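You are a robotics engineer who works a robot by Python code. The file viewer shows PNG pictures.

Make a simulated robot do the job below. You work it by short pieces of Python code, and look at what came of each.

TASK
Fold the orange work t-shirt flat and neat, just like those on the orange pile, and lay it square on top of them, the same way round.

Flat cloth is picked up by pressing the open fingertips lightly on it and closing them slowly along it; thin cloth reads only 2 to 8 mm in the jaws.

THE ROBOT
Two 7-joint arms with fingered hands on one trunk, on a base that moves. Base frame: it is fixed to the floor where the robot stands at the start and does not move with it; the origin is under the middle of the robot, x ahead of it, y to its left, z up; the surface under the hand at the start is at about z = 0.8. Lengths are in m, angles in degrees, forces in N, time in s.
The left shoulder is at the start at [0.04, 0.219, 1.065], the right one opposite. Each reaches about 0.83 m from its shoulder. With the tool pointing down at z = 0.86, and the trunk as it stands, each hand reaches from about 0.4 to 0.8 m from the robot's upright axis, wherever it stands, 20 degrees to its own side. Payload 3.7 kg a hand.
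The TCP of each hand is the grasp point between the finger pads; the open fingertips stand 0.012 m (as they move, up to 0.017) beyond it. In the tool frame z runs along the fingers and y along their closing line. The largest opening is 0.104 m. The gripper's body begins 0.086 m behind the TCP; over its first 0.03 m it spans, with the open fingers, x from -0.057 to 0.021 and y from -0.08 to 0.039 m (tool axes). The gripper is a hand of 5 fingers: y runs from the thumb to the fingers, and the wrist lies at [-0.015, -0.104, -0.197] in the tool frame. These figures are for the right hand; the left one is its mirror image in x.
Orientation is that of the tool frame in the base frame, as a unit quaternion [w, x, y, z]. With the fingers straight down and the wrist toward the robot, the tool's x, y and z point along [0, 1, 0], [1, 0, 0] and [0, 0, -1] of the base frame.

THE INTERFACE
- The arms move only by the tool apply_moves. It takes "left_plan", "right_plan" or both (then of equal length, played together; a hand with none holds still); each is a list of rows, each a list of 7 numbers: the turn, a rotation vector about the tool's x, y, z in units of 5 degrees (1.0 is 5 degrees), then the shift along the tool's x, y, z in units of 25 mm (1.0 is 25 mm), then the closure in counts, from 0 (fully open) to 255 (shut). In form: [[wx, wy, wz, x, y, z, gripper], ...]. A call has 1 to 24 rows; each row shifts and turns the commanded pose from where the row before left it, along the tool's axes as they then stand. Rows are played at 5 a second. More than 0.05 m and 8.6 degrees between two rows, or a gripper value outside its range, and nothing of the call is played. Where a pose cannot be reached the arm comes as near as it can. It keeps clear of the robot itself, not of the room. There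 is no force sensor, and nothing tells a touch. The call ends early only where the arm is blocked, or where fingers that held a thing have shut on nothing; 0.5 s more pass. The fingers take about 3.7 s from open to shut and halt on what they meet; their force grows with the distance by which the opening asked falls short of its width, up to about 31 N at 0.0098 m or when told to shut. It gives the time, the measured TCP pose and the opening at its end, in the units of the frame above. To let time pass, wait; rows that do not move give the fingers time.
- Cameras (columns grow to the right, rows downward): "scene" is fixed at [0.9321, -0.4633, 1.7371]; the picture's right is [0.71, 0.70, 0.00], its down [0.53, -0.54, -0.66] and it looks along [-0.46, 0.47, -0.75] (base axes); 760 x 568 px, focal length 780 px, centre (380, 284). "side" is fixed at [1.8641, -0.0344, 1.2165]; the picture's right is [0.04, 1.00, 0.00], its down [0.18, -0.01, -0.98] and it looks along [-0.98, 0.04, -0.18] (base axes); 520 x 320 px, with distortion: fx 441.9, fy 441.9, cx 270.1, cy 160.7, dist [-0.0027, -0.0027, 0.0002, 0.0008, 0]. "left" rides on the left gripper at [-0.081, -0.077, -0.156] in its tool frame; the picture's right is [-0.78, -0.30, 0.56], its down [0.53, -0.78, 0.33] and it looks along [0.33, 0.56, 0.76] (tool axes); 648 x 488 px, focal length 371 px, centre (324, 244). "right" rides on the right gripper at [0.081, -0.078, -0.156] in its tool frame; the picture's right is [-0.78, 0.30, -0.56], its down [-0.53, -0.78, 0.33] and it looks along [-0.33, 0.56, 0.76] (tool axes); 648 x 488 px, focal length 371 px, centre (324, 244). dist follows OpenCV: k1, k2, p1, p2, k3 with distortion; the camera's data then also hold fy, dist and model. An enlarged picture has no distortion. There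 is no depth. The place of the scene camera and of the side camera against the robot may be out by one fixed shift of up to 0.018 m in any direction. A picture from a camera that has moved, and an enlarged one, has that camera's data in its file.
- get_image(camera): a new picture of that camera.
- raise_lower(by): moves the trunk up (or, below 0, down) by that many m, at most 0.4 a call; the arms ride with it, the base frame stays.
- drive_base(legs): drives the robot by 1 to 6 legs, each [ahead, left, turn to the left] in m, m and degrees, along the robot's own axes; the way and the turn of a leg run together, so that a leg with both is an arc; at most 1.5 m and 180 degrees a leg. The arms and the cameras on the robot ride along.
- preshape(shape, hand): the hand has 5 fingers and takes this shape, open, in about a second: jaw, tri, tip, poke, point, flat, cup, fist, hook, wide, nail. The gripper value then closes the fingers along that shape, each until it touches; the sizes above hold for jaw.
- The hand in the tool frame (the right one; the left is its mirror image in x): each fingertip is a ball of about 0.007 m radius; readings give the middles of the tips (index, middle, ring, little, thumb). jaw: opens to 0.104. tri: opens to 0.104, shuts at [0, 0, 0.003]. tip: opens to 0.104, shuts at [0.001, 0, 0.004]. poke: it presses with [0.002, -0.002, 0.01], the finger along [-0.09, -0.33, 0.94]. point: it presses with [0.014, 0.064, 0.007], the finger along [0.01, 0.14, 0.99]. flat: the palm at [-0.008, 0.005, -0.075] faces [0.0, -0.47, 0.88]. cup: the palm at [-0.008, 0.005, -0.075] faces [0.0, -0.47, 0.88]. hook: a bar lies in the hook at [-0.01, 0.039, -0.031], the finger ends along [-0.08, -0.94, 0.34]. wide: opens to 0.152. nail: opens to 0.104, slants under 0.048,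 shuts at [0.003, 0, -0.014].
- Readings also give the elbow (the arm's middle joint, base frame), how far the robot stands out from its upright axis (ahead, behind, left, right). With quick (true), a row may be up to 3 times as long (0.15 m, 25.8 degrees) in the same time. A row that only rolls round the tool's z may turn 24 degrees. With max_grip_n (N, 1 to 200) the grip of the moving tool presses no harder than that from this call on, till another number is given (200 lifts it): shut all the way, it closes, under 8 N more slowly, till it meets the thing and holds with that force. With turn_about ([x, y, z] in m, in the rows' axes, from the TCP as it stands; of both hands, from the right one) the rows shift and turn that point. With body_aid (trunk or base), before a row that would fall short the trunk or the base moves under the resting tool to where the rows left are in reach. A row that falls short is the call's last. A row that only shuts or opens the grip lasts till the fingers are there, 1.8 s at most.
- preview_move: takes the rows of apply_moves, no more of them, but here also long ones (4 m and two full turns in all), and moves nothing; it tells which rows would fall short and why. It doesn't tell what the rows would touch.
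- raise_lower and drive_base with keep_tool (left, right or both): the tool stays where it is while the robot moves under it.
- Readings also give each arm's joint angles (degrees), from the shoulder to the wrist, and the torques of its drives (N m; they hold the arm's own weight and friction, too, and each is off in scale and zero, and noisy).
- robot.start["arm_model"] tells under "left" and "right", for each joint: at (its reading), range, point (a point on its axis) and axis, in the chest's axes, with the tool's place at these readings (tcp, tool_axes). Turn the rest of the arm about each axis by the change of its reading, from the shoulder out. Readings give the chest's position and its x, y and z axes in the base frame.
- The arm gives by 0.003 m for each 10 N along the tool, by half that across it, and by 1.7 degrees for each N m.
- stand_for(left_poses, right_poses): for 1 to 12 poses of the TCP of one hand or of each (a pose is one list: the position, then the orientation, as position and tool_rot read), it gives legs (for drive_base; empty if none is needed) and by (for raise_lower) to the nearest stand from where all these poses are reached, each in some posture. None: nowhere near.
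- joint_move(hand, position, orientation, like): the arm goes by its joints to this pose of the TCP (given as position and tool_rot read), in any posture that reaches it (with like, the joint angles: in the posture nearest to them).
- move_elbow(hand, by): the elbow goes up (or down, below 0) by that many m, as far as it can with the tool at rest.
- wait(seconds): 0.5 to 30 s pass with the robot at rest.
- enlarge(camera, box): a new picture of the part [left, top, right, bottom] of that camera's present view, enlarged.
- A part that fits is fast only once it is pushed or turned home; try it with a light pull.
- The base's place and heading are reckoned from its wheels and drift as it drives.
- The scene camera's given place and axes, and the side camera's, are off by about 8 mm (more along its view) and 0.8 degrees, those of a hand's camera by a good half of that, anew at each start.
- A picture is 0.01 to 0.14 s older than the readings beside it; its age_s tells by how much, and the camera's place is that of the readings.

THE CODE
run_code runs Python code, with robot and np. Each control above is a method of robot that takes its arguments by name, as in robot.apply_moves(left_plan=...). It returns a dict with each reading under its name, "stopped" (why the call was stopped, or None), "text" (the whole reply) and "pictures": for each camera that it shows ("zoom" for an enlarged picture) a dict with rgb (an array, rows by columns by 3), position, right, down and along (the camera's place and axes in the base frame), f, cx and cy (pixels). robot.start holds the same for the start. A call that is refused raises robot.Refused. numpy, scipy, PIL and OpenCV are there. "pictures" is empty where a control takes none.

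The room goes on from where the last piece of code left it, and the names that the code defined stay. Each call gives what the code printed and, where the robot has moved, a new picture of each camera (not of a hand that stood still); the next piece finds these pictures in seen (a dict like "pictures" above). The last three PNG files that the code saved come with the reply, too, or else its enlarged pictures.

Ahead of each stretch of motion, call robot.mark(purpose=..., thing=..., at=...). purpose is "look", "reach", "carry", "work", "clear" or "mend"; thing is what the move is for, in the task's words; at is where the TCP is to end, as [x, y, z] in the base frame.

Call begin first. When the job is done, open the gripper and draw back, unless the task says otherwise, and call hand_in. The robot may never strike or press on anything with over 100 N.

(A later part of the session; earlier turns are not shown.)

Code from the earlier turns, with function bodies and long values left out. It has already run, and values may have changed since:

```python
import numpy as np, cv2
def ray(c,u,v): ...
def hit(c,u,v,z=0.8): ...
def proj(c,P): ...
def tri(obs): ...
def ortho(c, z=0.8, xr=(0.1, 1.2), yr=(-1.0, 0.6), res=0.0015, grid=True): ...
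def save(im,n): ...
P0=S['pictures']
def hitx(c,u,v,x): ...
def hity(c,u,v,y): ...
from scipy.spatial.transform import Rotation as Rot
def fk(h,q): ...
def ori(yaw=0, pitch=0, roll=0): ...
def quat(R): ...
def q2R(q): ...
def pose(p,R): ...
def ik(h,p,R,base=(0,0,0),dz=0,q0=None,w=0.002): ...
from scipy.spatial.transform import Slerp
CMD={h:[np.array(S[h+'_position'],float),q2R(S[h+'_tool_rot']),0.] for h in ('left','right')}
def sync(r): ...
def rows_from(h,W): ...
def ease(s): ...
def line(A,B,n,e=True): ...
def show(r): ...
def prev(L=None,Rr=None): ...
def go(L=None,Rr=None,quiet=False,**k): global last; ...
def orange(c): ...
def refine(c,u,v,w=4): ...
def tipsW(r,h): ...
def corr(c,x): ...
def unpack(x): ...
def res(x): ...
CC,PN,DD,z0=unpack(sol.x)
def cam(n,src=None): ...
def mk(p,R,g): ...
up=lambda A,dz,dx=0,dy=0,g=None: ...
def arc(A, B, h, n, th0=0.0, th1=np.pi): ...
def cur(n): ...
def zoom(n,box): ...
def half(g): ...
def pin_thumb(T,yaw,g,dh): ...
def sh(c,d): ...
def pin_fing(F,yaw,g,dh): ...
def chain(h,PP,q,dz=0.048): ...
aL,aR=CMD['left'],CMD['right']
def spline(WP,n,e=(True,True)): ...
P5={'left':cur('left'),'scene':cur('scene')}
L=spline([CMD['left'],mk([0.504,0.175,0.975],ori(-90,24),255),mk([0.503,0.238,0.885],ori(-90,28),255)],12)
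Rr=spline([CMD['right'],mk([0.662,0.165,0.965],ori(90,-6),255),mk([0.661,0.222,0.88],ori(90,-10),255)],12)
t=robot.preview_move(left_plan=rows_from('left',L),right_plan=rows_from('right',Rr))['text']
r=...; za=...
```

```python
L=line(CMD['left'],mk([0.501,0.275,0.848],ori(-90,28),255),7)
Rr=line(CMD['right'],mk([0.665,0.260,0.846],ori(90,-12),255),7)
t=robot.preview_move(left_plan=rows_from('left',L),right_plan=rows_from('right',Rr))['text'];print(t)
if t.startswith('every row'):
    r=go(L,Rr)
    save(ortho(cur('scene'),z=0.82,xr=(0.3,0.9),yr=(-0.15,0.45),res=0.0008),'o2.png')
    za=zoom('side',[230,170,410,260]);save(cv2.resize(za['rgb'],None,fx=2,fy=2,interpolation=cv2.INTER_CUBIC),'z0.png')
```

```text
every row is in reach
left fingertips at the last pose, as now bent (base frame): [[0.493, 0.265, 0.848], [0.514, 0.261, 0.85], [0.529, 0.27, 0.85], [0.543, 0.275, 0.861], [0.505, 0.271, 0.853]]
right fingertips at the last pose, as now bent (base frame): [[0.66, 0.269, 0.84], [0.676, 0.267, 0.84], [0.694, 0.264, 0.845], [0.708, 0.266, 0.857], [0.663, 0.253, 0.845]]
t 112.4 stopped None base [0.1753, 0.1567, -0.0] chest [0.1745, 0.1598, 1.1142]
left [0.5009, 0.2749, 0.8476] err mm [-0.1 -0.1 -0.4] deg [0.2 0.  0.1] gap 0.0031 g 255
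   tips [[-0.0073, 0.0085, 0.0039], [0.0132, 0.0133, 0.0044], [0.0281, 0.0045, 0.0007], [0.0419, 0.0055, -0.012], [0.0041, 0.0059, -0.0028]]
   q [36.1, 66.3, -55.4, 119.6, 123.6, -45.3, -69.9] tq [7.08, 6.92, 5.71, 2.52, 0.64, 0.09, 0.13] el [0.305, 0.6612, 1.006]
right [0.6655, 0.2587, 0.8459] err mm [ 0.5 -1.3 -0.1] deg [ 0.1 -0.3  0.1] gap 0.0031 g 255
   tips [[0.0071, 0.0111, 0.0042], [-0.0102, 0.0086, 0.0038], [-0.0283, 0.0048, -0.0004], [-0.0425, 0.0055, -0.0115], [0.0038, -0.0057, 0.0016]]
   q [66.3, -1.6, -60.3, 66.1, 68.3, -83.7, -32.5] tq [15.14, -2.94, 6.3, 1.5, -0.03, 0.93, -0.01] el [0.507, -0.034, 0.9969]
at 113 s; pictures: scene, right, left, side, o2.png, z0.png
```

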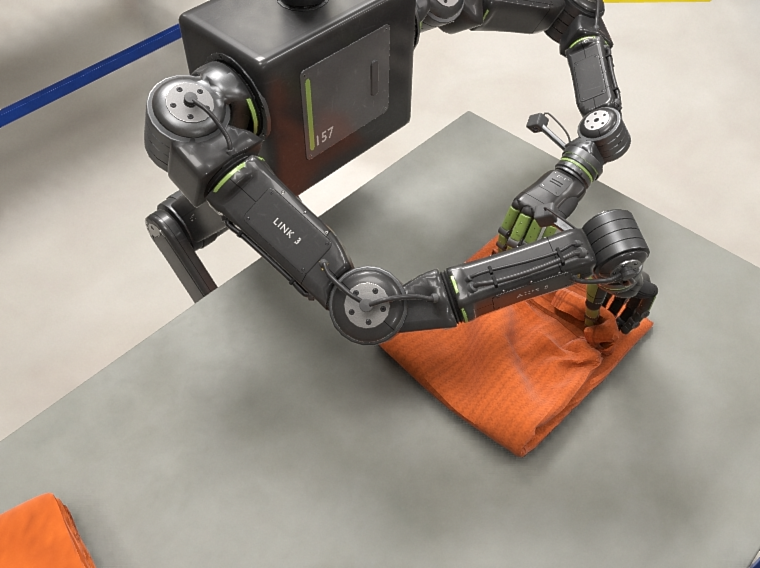

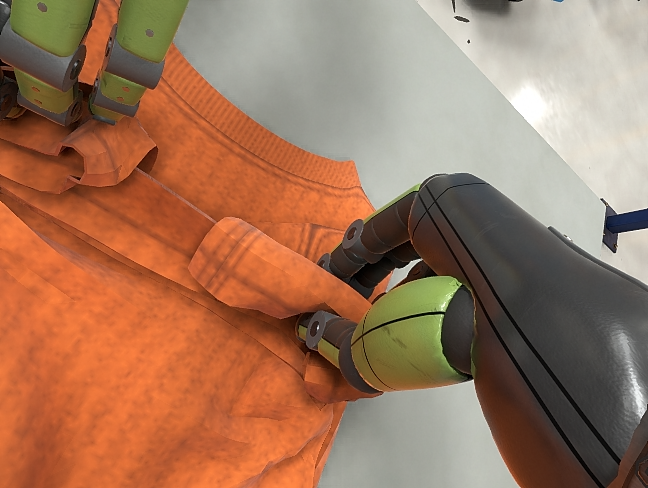

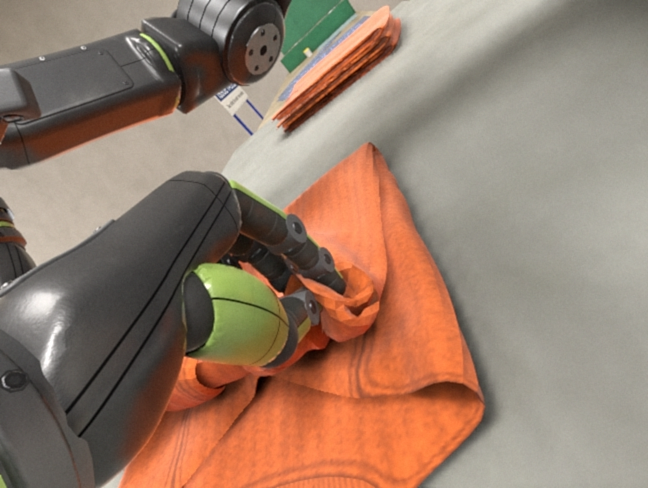

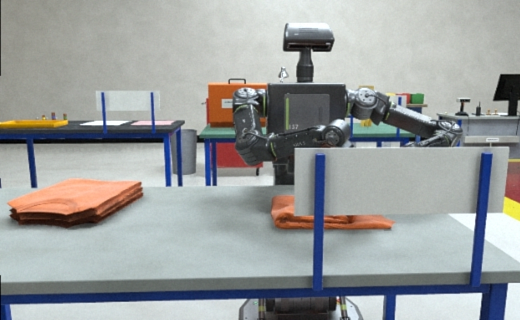

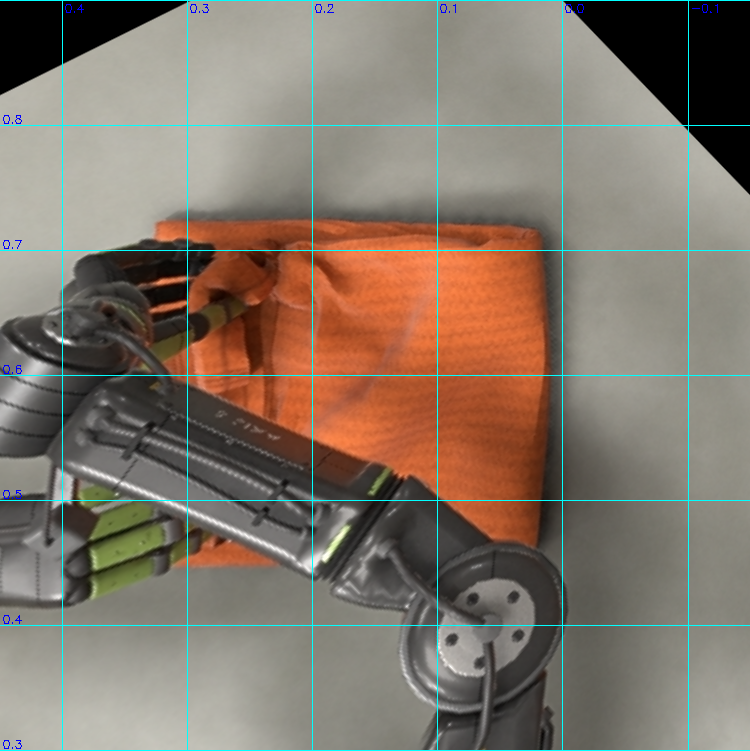

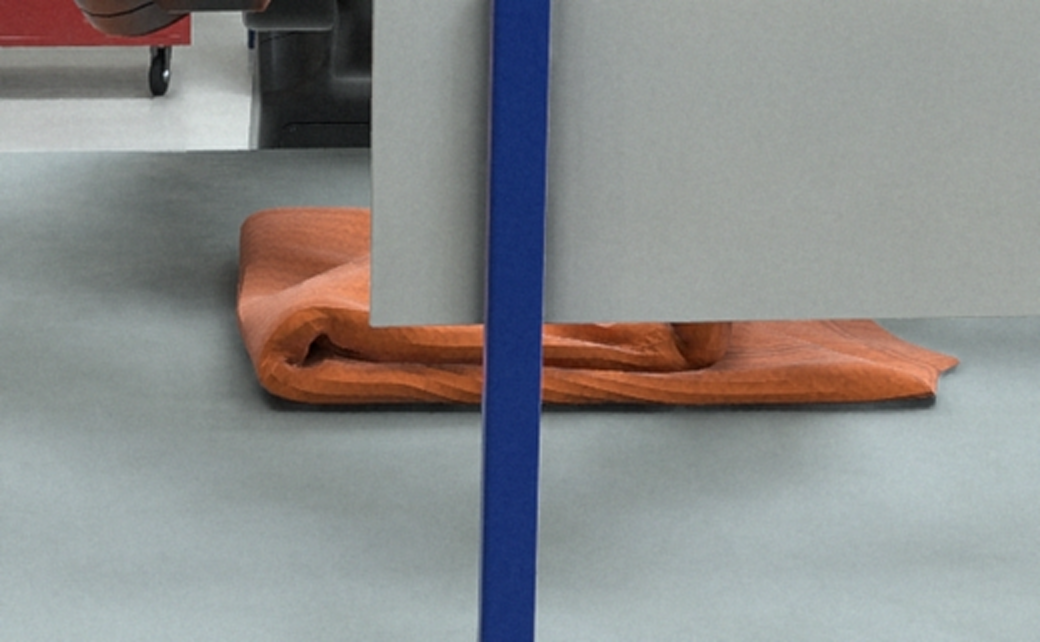

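```python
robot.mark(purpose='clear',thing='orange work t-shirt, hem',at=[0.501,0.28,0.91])
a=mk([0.501,0.294,0.848],ori(-90,18),165);b=mk([0.503,0.285,0.915],ori(-90,0),165)
L=line(CMD['left'],a,7,False)+line(a,b,6)
a=mk([0.665,0.279,0.847],ori(90,-8),165);b=mk([0.665,0.275,0.915],ori(90,4),165)
Rr=line(CMD['right'],a,7,False)+line(a,b,6)
r=go(L,Rr)
save(np.hstack([ortho(cur(n),z=0.83,xr=(0.4,0.78),yr=(0.1,0.42),res=0.0006) for n in ('left','right')]),'o1.png')
za=zoom('scene',[460,220,680,385]);save(za['rgb'],'z0.png')
```

```text
t 116.1 stopped None base [0.1753, 0.1568, -0.0] chest [0.1748, 0.1593, 1.1129]
left [0.5026, 0.2844, 0.9148] err mm [-0.4 -0.6 -0.2] deg [0.1 0.  0.3] gap 0.0357 g 165
   tips [[-0.0065, 0.0248, 0.0044], [0.0115, 0.0257, 0.0033], [0.0273, 0.026, 0.0017], [0.0434, 0.028, -0.0116], [0.0004, -0.0265, 0.0021]]
   q [65.1, 58.5, -60.8, 128.3, 99.4, -70.0, -24.9] tq [8.56, 3.31, 6.62, 0.88, 0.36, 0.79, 0.02] el [0.3801, 0.6391, 1.0461]
right [0.6653, 0.2744, 0.9155] err mm [ 0.3 -0.6  0.5] deg [-0.1  0.1  0.1] gap 0.0367 g 165
   tips [[0.007, 0.025, 0.0039], [-0.0114, 0.0258, 0.0043], [-0.0288, 0.0256, 0.0003], [-0.0426, 0.0276, -0.0113], [-0.0009, -0.0265, 0.0026]]
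   q [67.8, 3.4, -54.8, 73.3, 78.6, -77.9, -31.9] tq [15.51, -2.21, 6.72, 1.63, 0.43, 0.88, 0.06] el [0.5109, -0.063, 1.0041]
at 116 s; pictures: scene, right, left, side, o1.png, z0.png
```

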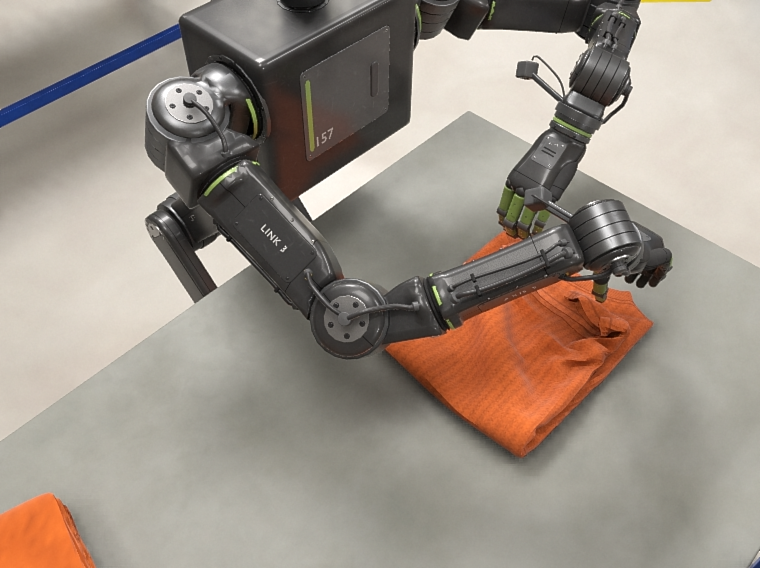

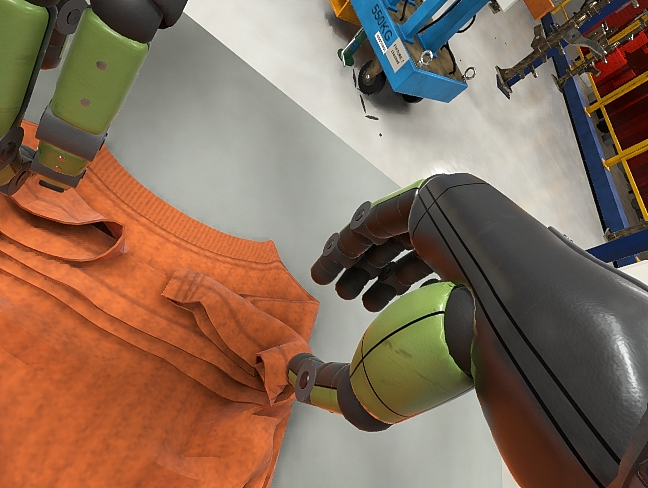

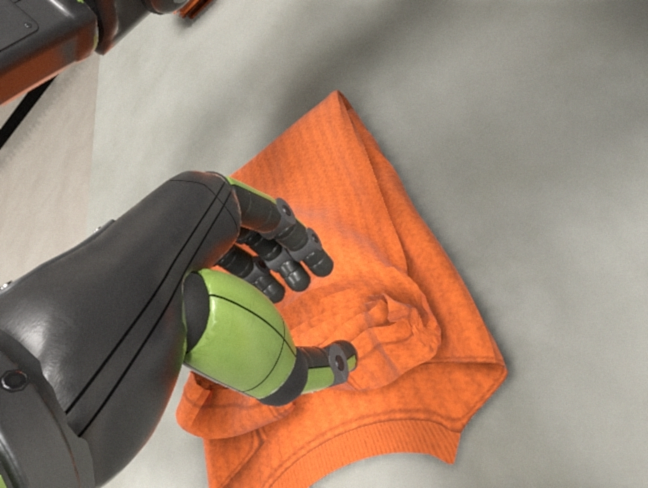

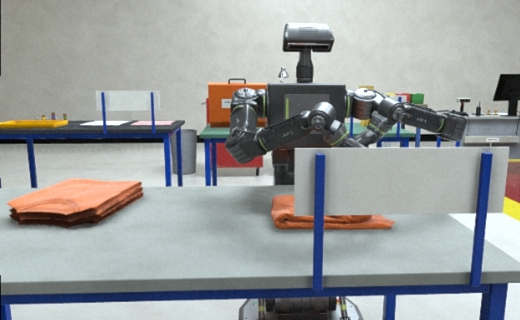

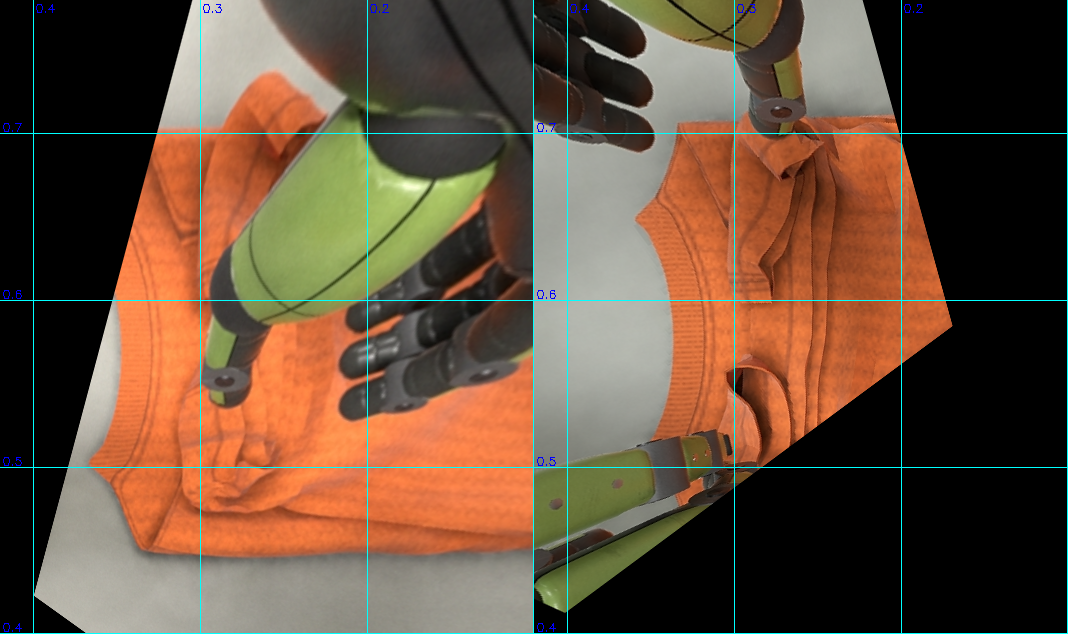

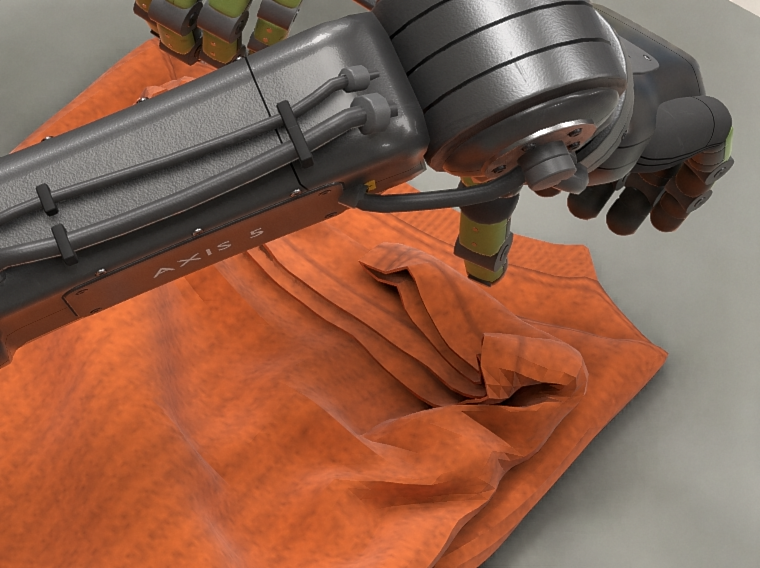

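```python
robot.mark(purpose='work',thing='orange work t-shirt, smooth the hem flat',at=[0.52,0.22,0.826])
FL=np.array([0.520,0.207,0.8195]);TR=np.array([0.668,0.207,0.8165])
gs=np.linspace(228,0,21)
SL=[pin_fing(FL,-82,g,0.003) for g in gs];SR=[pin_thumb(TR,82,g,0.0045) for g in gs]
A,B=SL[0],SR[0]
L=line(CMD['left'],up(A,0.055),6)+line(up(A,0.055),up(A,0.008),3)+line(up(A,0.008),A,3)
Rr=line(CMD['right'],up(B,0.055),6)+line(up(B,0.055),up(B,0.008),3)+line(up(B,0.008),B,3)
t=robot.preview_move(left_plan=rows_from('left',L+SL[2::2]),right_plan=rows_from('right',Rr+SR[2::2]))['text'];print(t)
if t.startswith('every row'):
    r=go(L,Rr)
    za=zoom('left',[200,180,520,440]);zb=zoom('right',[130,160,450,420])
```

```text
every row is in reach
left fingertips at the last pose, as now bent (base frame): [[0.509, 0.24, 0.82], [0.526, 0.243, 0.82], [0.543, 0.244, 0.823], [0.558, 0.244, 0.836], [0.507, 0.293, 0.823]]
right fingertips at the last pose, as now bent (base frame): [[0.674, 0.291, 0.819], [0.691, 0.289, 0.819], [0.708, 0.287, 0.823], [0.723, 0.286, 0.835], [0.674, 0.239, 0.818]]
t 119.0 stopped None base [0.1753, 0.1568, -0.0] chest [0.1743, 0.1588, 1.1128]
left [0.5185, 0.2185, 0.8255] err mm [ 0.2 -0.8  0.5] deg [-0.2 -0.2 -0.2] gap 0.0116 g 228
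   tips [[-0.0059, 0.0122, 0.0037], [0.0106, 0.0123, 0.003], [0.0279, 0.0127, 0.0001], [0.0428, 0.0168, -0.0119], [-0.0003, -0.0126, 0.0032]]
   q [60.7, 42.5, -72.8, 123.1, 73.5, -68.1, -6.9] tq [9.77, 1.7, 5.51, 1.16, 0.02, 0.42, -0.02] el [0.4301, 0.5781, 0.998]
right [0.6706, 0.2184, 0.8237] err mm [ 0.9 -0.8  2. ] deg [ 0.3 -0.1 -0.1] gap 0.0109 g 228
   tips [[0.0063, 0.0124, 0.0044], [-0.0109, 0.0136, 0.0041], [-0.0282, 0.0118, 0.0001], [-0.0426, 0.0147, -0.0118], [-0.0006, -0.0117, 0.0028]]
   q [52.4, 14.9, -52.6, 82.2, 74.6, -65.9, -34.9] tq [12.02, 0.67, 5.14, 1.8, 0.05, 0.58, -0.01] el [0.466, -0.1271, 0.9331]
at 119 s; pictures: scene, right, left, side, 194_zoom.png, 195_zoom.png
```

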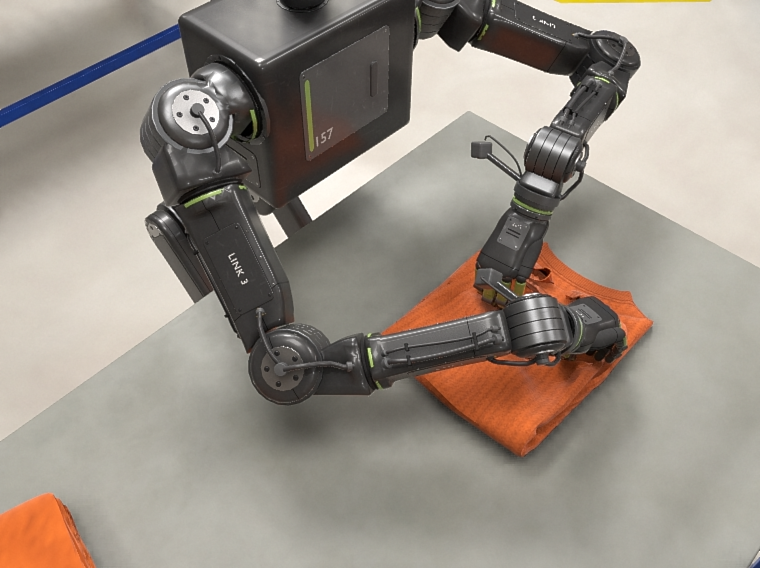

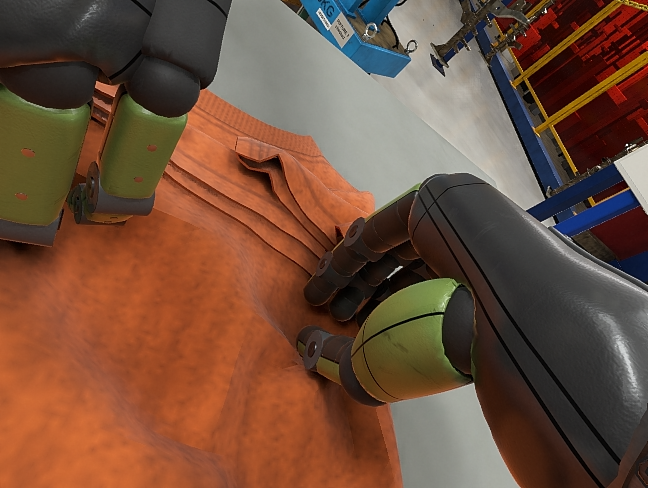

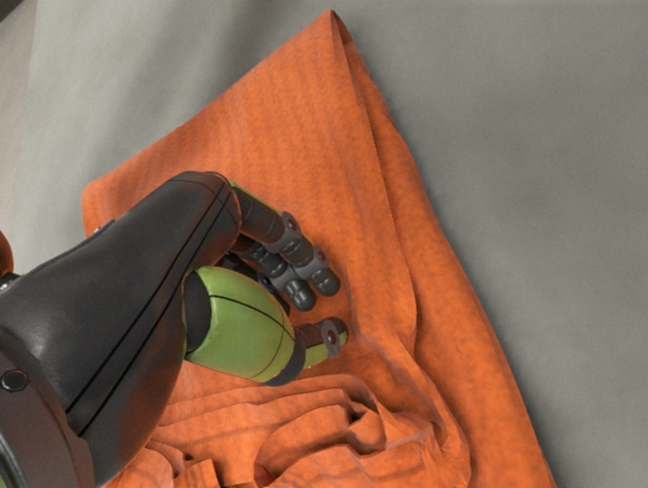

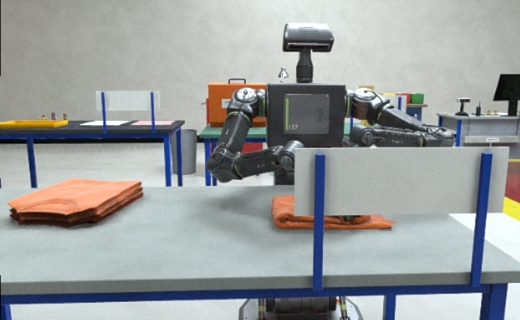

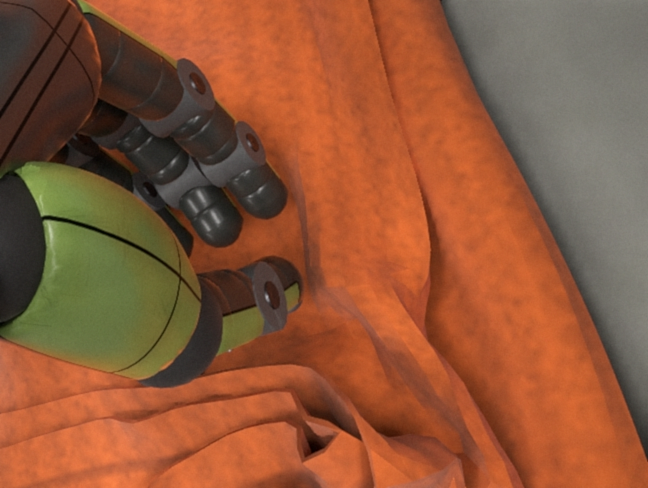

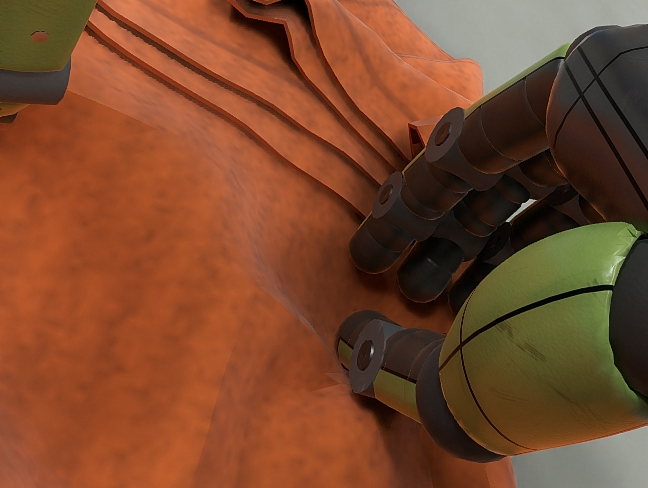

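```python
SL2=[up(p,-0.0015) for p in SL];SR2=SR
r=go(SL2+SL2[-1:],SR2+SR2[-1:])
za=zoom('left',[200,150,600,488]);zb=zoom('right',[60,60,460,488]);zc=zoom('scene',[460,220,680,385])
```

```text
t 124.0 stopped None base [0.1753, 0.1567, -0.0] chest [0.1746, 0.1593, 1.1136]
left [0.5117, 0.2651, 0.8239] err mm [-0.  -0.7  0.4] deg [-0.2 -0.1  0.1] gap 0.104 g 0
   tips [[-0.0057, 0.0596, 0.0028], [0.0103, 0.0624, 0.0038], [0.0272, 0.0602, 0.0001], [0.0434, 0.0575, -0.0193], [0.0, -0.0605, 0.0015]]
   q [56.7, 55.3, -70.6, 126.4, 79.8, -59.4, -17.2] tq [8.65, 3.15, 5.33, 1.26, 0.06, 0.36, 0.03] el [0.379, 0.627, 1.0122]
right [0.6768, 0.2644, 0.8222] err mm [ 0.5 -1.4  0.5] deg [-0.1 -0.1 -0.1] gap 0.0938 g 0
   tips [[0.0057, 0.0594, 0.0027], [-0.0118, 0.0621, 0.0032], [-0.0278, 0.0595, 0.0003], [-0.043, 0.057, -0.019], [0.0012, -0.0569, 0.0014]]
   q [58.7, 4.8, -57.7, 72.2, 69.0, -69.4, -29.8] tq [14.27, -3.06, 5.99, 2.33, 0.35, 0.92, 0.04] el [0.4899, -0.0699, 0.959]
at 125 s; pictures: scene, right, left, side, 198_zoom.png, 199_zoom.png, 200_zoom.png
```

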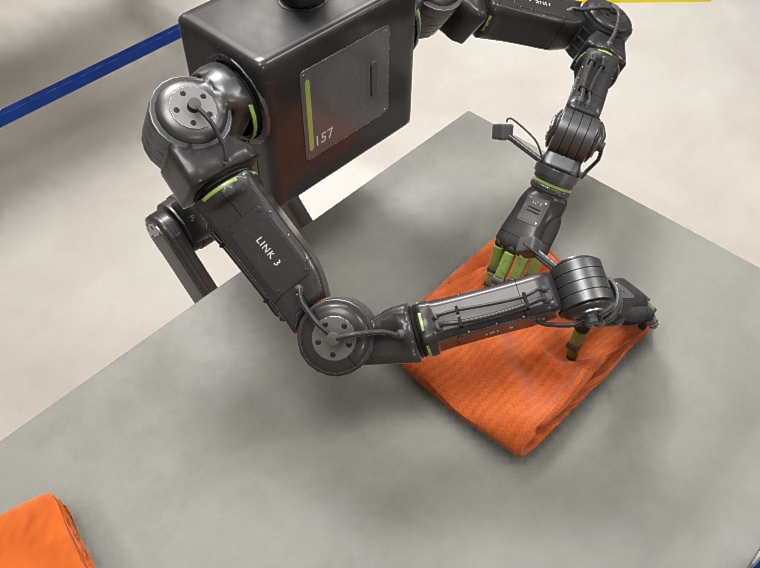

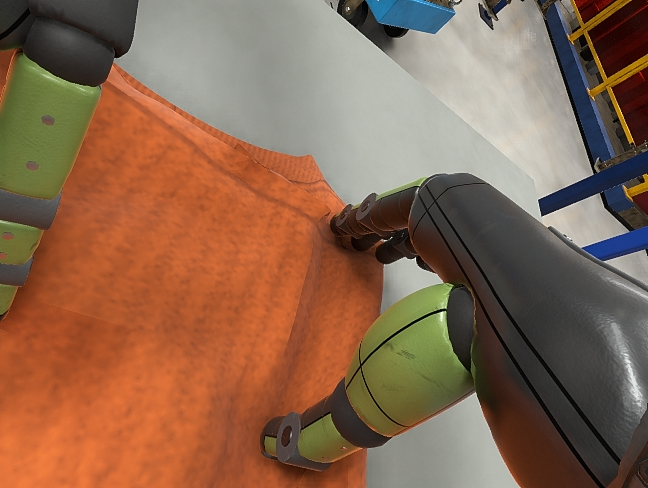

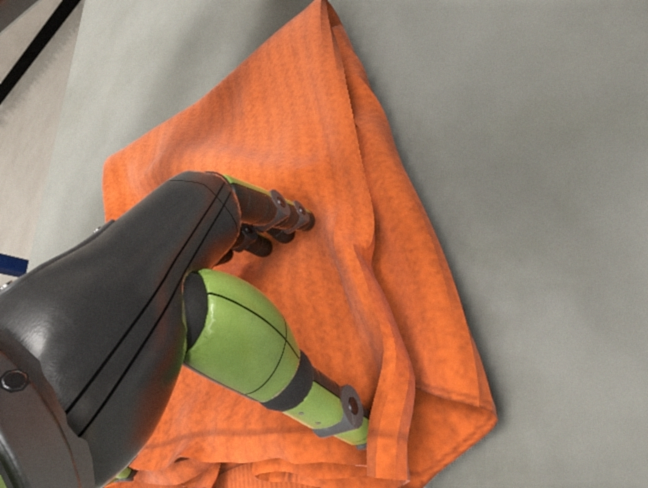

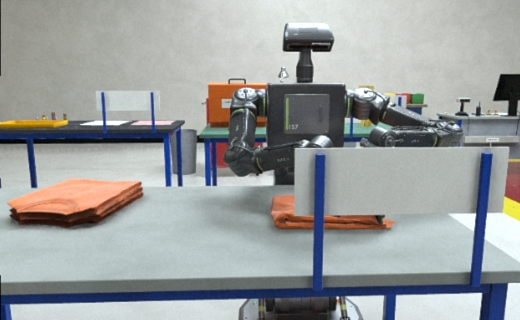

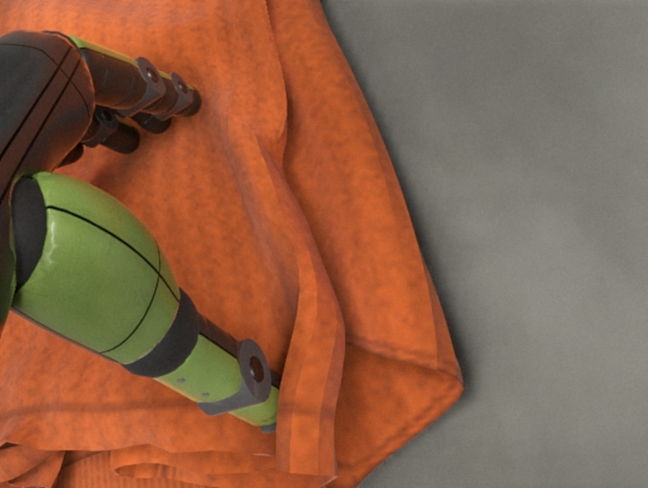

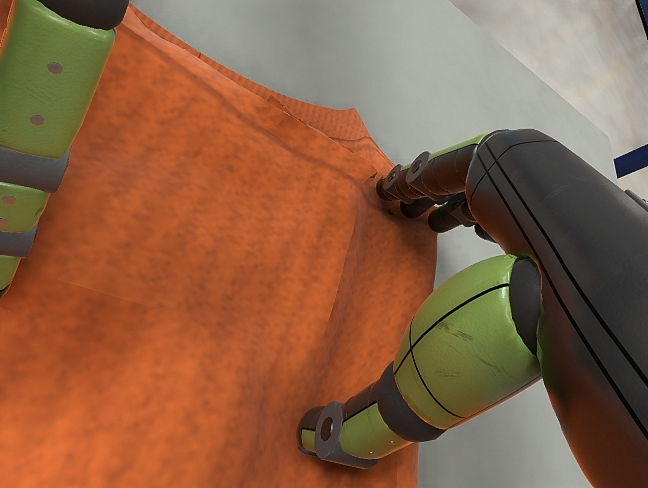

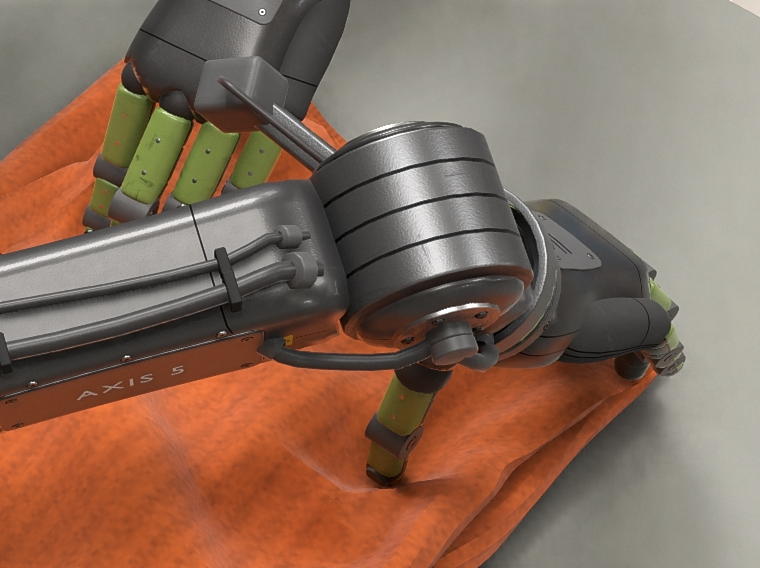

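```python
robot.mark(purpose='clear',thing='orange work t-shirt, folded',at=[0.54,0.285,0.895])
a=up(CMD['left'],0.04);b=up(CMD['right'],0.04)
L=line(CMD['left'],a,3)+line(a,mk([0.555,0.285,0.895],ori(-15,0),150),13)
Rr=line(CMD['right'],b,3)+line(b,mk([0.62,0.02,0.905],ori(15,0),150),13)
t=robot.preview_move(left_plan=rows_from('left',L),right_plan=rows_from('right',Rr))['text'];print(t)
if t.startswith('every row'):
    r=go(L,Rr)
    save(ortho(cur('scene'),z=0.82,xr=(0.35,0.8),yr=(-0.05,0.45),res=0.0006),'o2.png')
    save(np.hstack([ortho(cur(n),z=0.825,xr=(0.4,0.78),yr=(-0.02,0.42),res=0.0007) for n in ('left','right')]),'o1.png')
```

```text
every row is in reach
left fingertips at the last pose, as now bent (base frame): [[0.609, 0.263, 0.892], [0.616, 0.279, 0.891], [0.619, 0.296, 0.895], [0.621, 0.311, 0.914], [0.497, 0.299, 0.892]]
right fingertips at the last pose, as now bent (base frame): [[0.676, 0.04, 0.902], [0.681, 0.023, 0.901], [0.684, 0.007, 0.905], [0.686, -0.008, 0.924], [0.566, 0.005, 0.904]]
t 129.2 stopped None base [0.1753, 0.1568, -0.0] chest [0.1742, 0.1582, 1.1132]
left [0.5549, 0.2833, 0.8947] err mm [-0.1 -1.7 -0.3] deg [-0.2  0.   0. ] gap 0.0422 g 150
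   tips [[-0.0063, 0.0281, 0.0032], [0.0114, 0.0277, 0.0036], [0.0267, 0.0305, -0.0002], [0.0429, 0.0309, -0.0123], [0.0005, -0.0285, 0.0029]]
   q [62.4, 49.2, -65.2, 139.3, 46.2, -90.5, 65.0] tq [9.99, 2.9, 5.49, 1.21, -0.76, 0.28, -0.04] el [0.4111, 0.606, 1.0189]
right [0.6201, 0.0187, 0.9053] err mm [ 0.1 -1.3  0.3] deg [ 0.3 -0.  -0. ] gap 0.0425 g 150
   tips [[0.006, 0.0276, 0.0034], [-0.0111, 0.0286, 0.0042], [-0.0271, 0.0293, -0.0002], [-0.0422, 0.031, -0.0124], [-0.0001, -0.029, 0.003]]
   q [50.7, 41.6, -45.4, 126.5, 44.9, -94.1, 46.1] tq [11.1, 3.09, 6.33, 0.57, -0.76, 0.63, 0.03] el [0.4129, -0.2609, 0.9677]
at 129 s; pictures: scene, right, left, side, o2.png, o1.png
```

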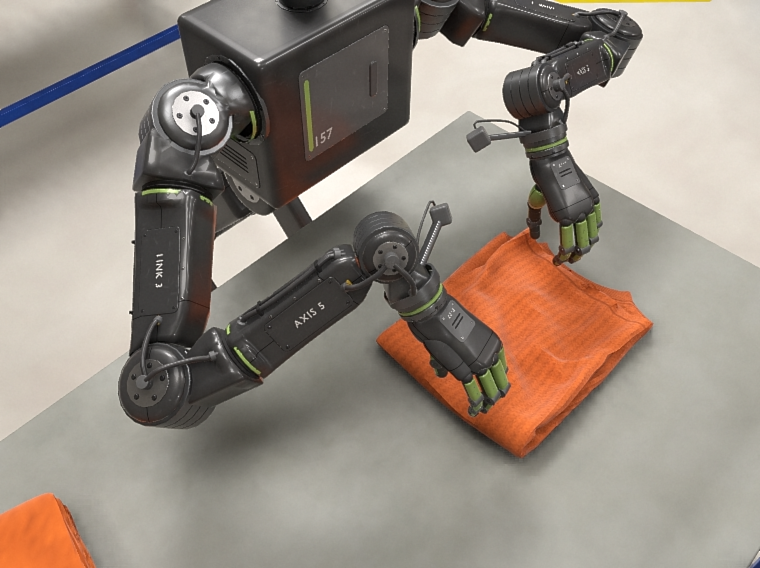

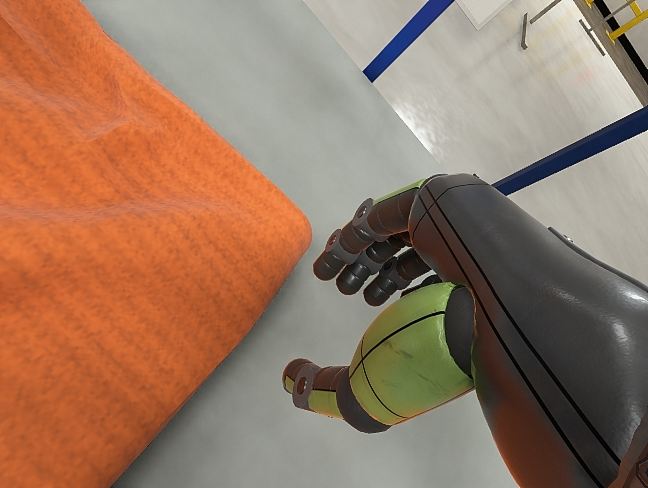

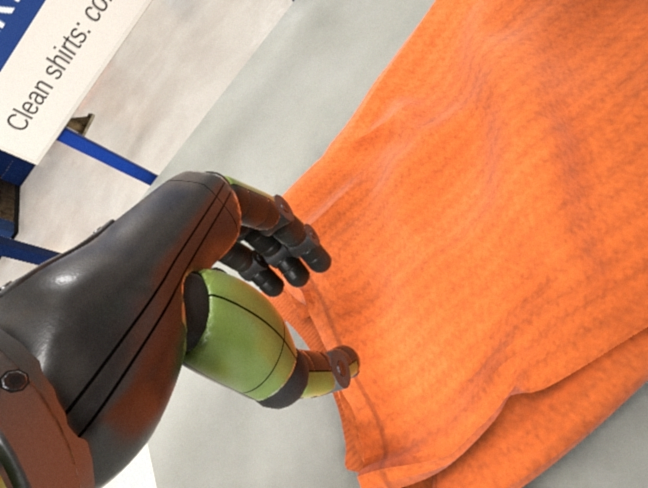

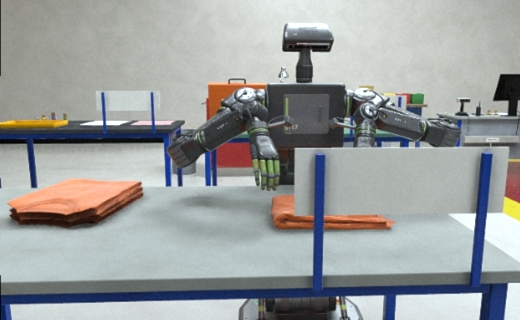

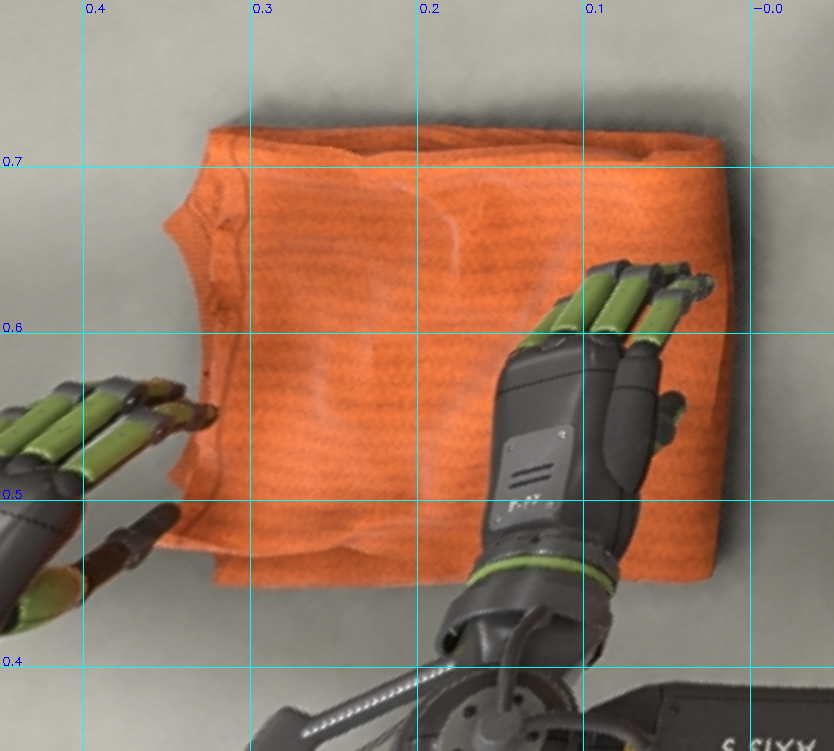

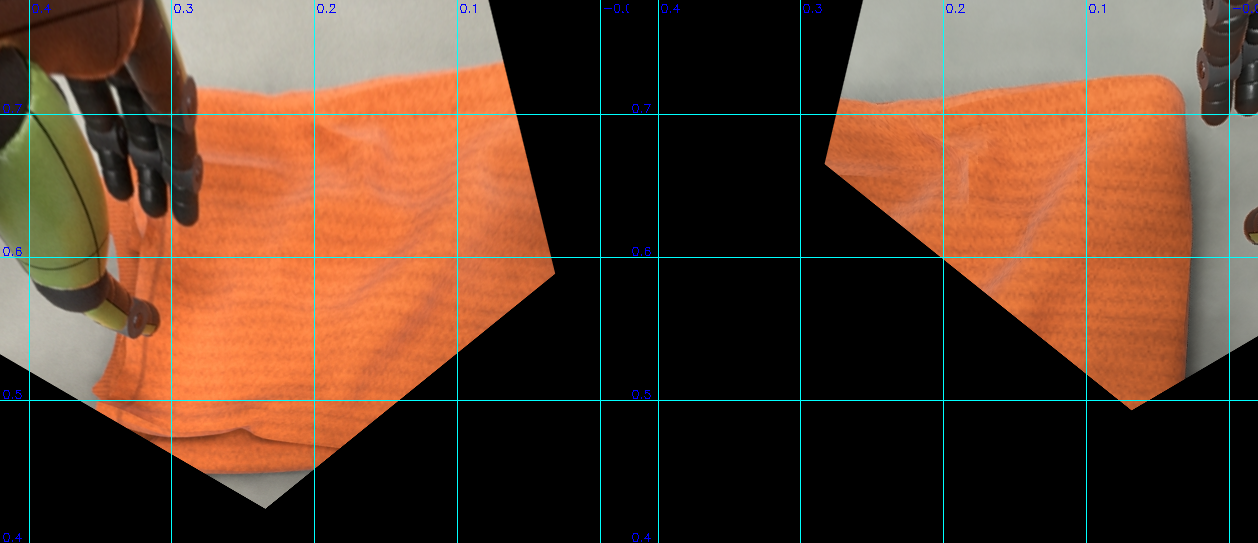

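```python
za=zoom('scene',[450,210,580,308]);zb=zoom('left',[330,330,648,488]);zc=zoom('side',[260,195,400,245])
cs=corr(P0['side'],CC['side'])
print('far legs',[hitx(cs,u,310,0.94).round(2) for u in (390,498,3)])
print(hit(corr(P0['right'],CC['right']),405,95,0.0))
cl=P5['left']
for u,v in [(470,3),(647,92),(300,60),(100,215)]: print(hit(cl,u,v,0.8).round(3))
cs=cur('scene')
for u,v in [(0,441),(150,337),(300,230),(469,111)]: print('edge',hit(cs,u,v,0.799).round(4))
```

```text
far legs [array([0.94, 0.27, 0.69]), array([0.94, 0.52, 0.68]), array([ 0.94, -0.58,  0.71])]
[ 2.54152478 -0.77398011  0.        ]
[ 0.203 -0.747  0.8  ]
[ 0.21  -0.299  0.8  ]
[ 0.576 -1.249  0.8  ]
[ 1.984 -1.724  0.8  ]
edge [ 0.2002 -0.4286  0.799 ]
edge [ 0.2003 -0.1902  0.799 ]
edge [0.1952 0.1106 0.799 ]
edge [0.1908 0.5509 0.799 ]
at 129 s; pictures: 208_zoom.png, 209_zoom.png, 210_zoom.png
```

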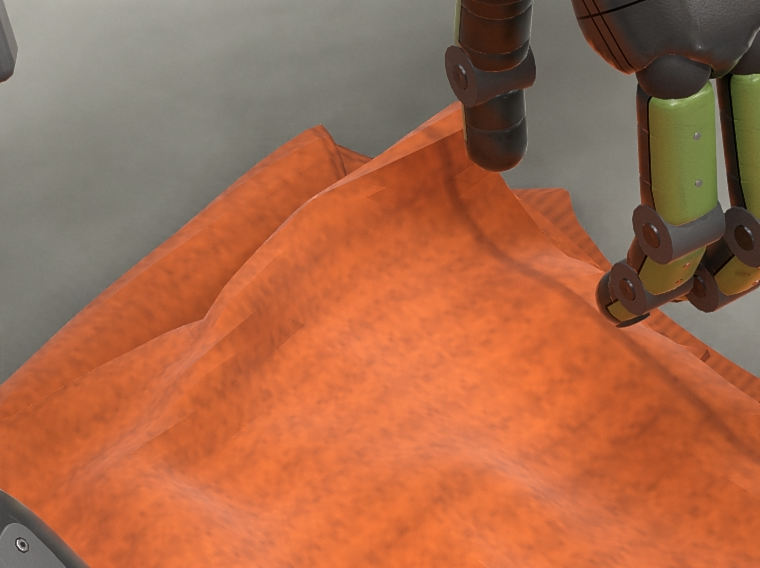

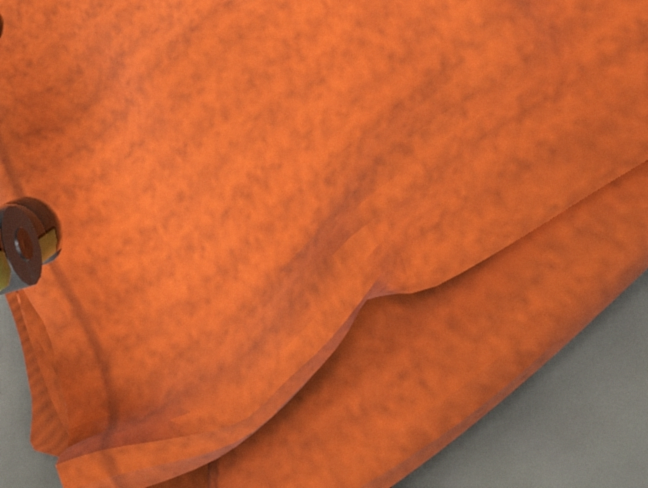

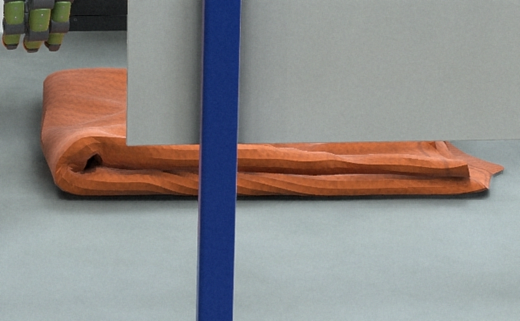

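```python
robot.mark(purpose='work',thing='orange work t-shirt, smooth the near edge',at=[0.49,0.305,0.822])
r=robot.drive_base(legs=[[-0.14,0,0]],keep_tool='both');sync(r);show(r);last=r
cl=cur('left');cs=cur('scene')
save(np.hstack([ortho(cl,z=0.825,xr=(0.4,0.78),yr=(-0.02,0.42),res=0.0007),ortho(cs,z=0.825,xr=(0.4,0.78),yr=(-0.02,0.42),res=0.0007)]),'o1.png')
```

```text
t 132.8 stopped None base [0.0281, 0.158, -0.1] chest [0.0319, 0.1586, 1.1136]
left [0.5516, 0.2823, 0.8943] err mm [0. 0. 0.] deg [0. 0. 0.] gap 0.0425 g 150
   tips [[-0.0063, 0.0281, 0.0032], [0.0114, 0.0277, 0.0036], [0.0267, 0.0305, -0.0002], [0.0429, 0.0309, -0.0123], [0.0005, -0.0285, 0.0029]]
   q [67.5, 40.4, -65.1, 109.0, 49.4, -79.0, 47.1] tq [12.03, 2.15, 7.37, 1.23, -0.78, 0.46, 0.12] el [0.306, 0.569, 1.0251]
right [0.6171, 0.018, 0.9048] err mm [0. 0. 0.] deg [0. 0. 0.] gap 0.0425 g 150
   tips [[0.006, 0.0276, 0.0034], [-0.0111, 0.0286, 0.0042], [-0.0271, 0.0293, -0.0002], [-0.0422, 0.031, -0.0124], [-0.0001, -0.029, 0.003]]
   q [60.3, 30.2, -47.2, 93.0, 44.4, -82.8, 28.9] tq [14.06, 2.88, 7.49, 1.69, -0.46, 0.81, 0.06] el [0.3199, -0.2079, 0.9862]
at 133 s; pictures: scene, right, left, side, o1.png
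```

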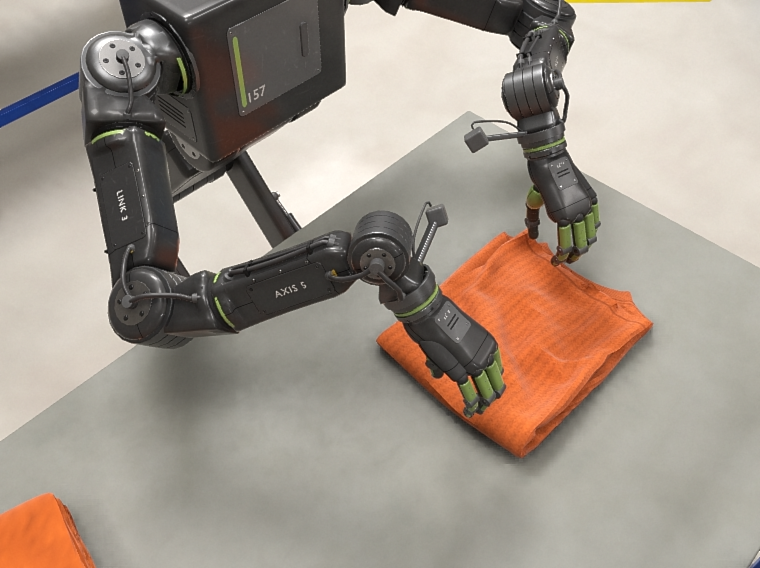

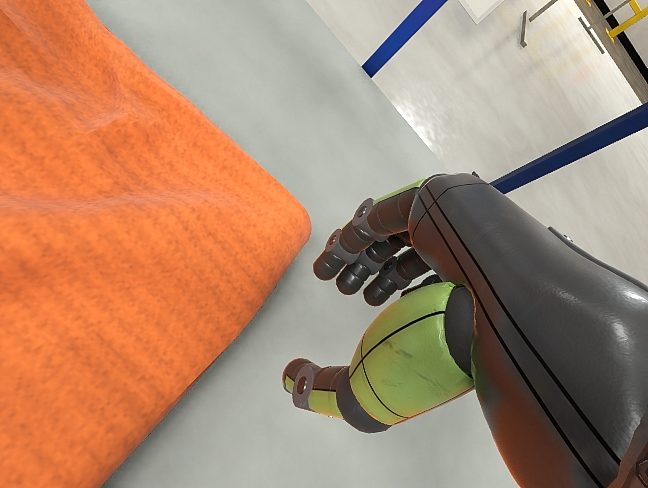

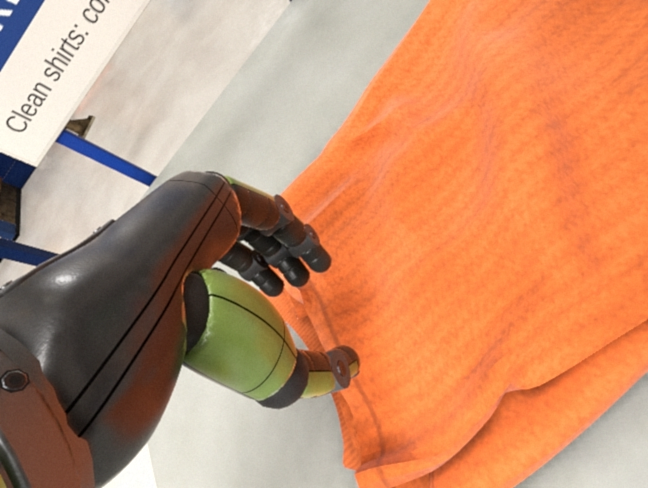

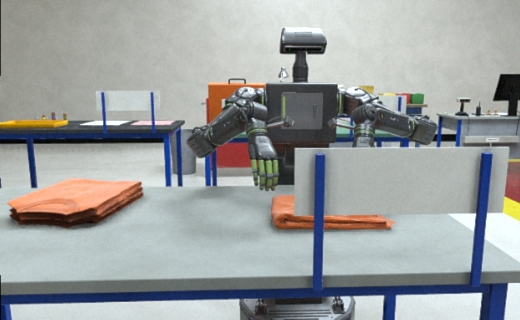

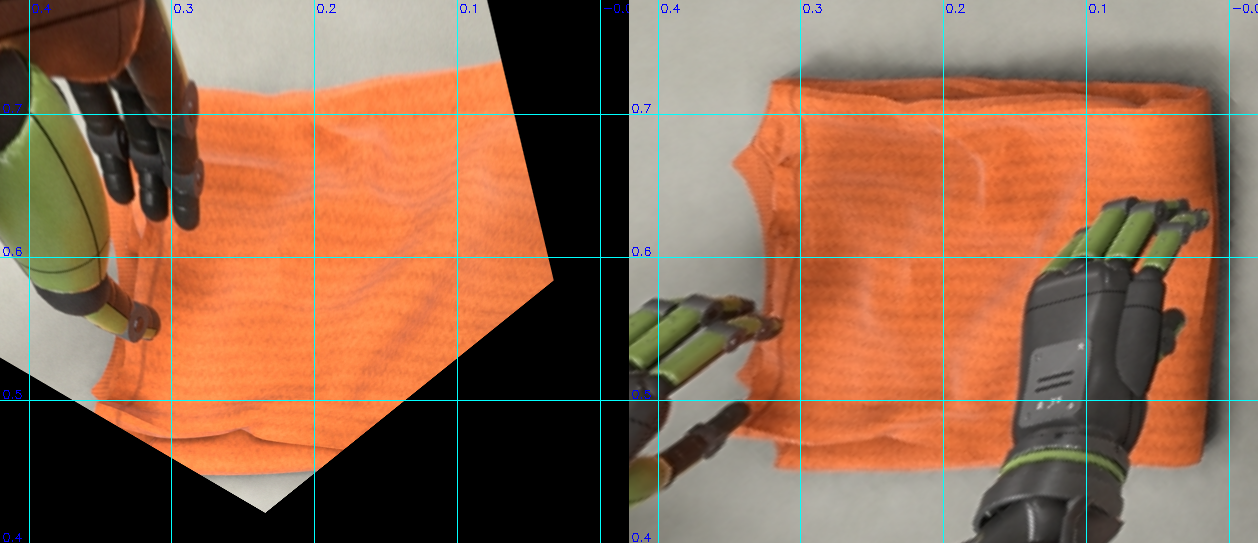

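```python
FL=np.array([0.548,0.298,0.8155])
gs=np.linspace(215,45,14)
SL=[pin_fing(FL,-6,g,0.0055) for g in gs];A=SL[0]
L=line(CMD['left'],up(A,0.03),5)+line(up(A,0.03),up(A,0.006),2)+line(up(A,0.006),A,2)+SL[1:]+SL[-1:]
r=go(L)
zb=zoom('left',[250,200,648,488]);za=zoom('scene',[440,190,600,310])
```

```text
t 137.8 stopped None base [0.0282, 0.158, -0.1] chest [0.0314, 0.1587, 1.1136]
left [0.4979, 0.3033, 0.8232] err mm [-0.3  0.1  1. ] deg [-0.2  0.1 -0.2] gap 0.083 g 45
   tips [[-0.0058, 0.0478, 0.0048], [0.0112, 0.0512, 0.0041], [0.0269, 0.0474, 0.0003], [0.0421, 0.0475, -0.0154], [0.0, -0.0403, 0.0044]]
   q [57.1, 45.0, -67.8, 117.8, 39.4, -81.2, 60.7] tq [10.24, 2.93, 5.98, 1.88, -0.38, 0.21, 0.05] el [0.2731, 0.589, 0.992]
right [0.6167, 0.0178, 0.905] err mm [-0.4 -0.2  0.2] deg [ 0.   0.  -0.1] gap 0.0425 g 150
   tips [[0.006, 0.0276, 0.0034], [-0.0111, 0.0286, 0.0042], [-0.0271, 0.0293, -0.0002], [-0.0422, 0.031, -0.0124], [-0.0001, -0.029, 0.003]]
   q [60.2, 30.2, -47.2, 93.0, 44.4, -82.8, 28.9] tq [14.14, 2.75, 7.13, 1.68, -0.44, 0.87, 0.06] el [0.3199, -0.2079, 0.9862]
at 138 s; pictures: scene, left, side, 217_zoom.png, 218_zoom.png
```

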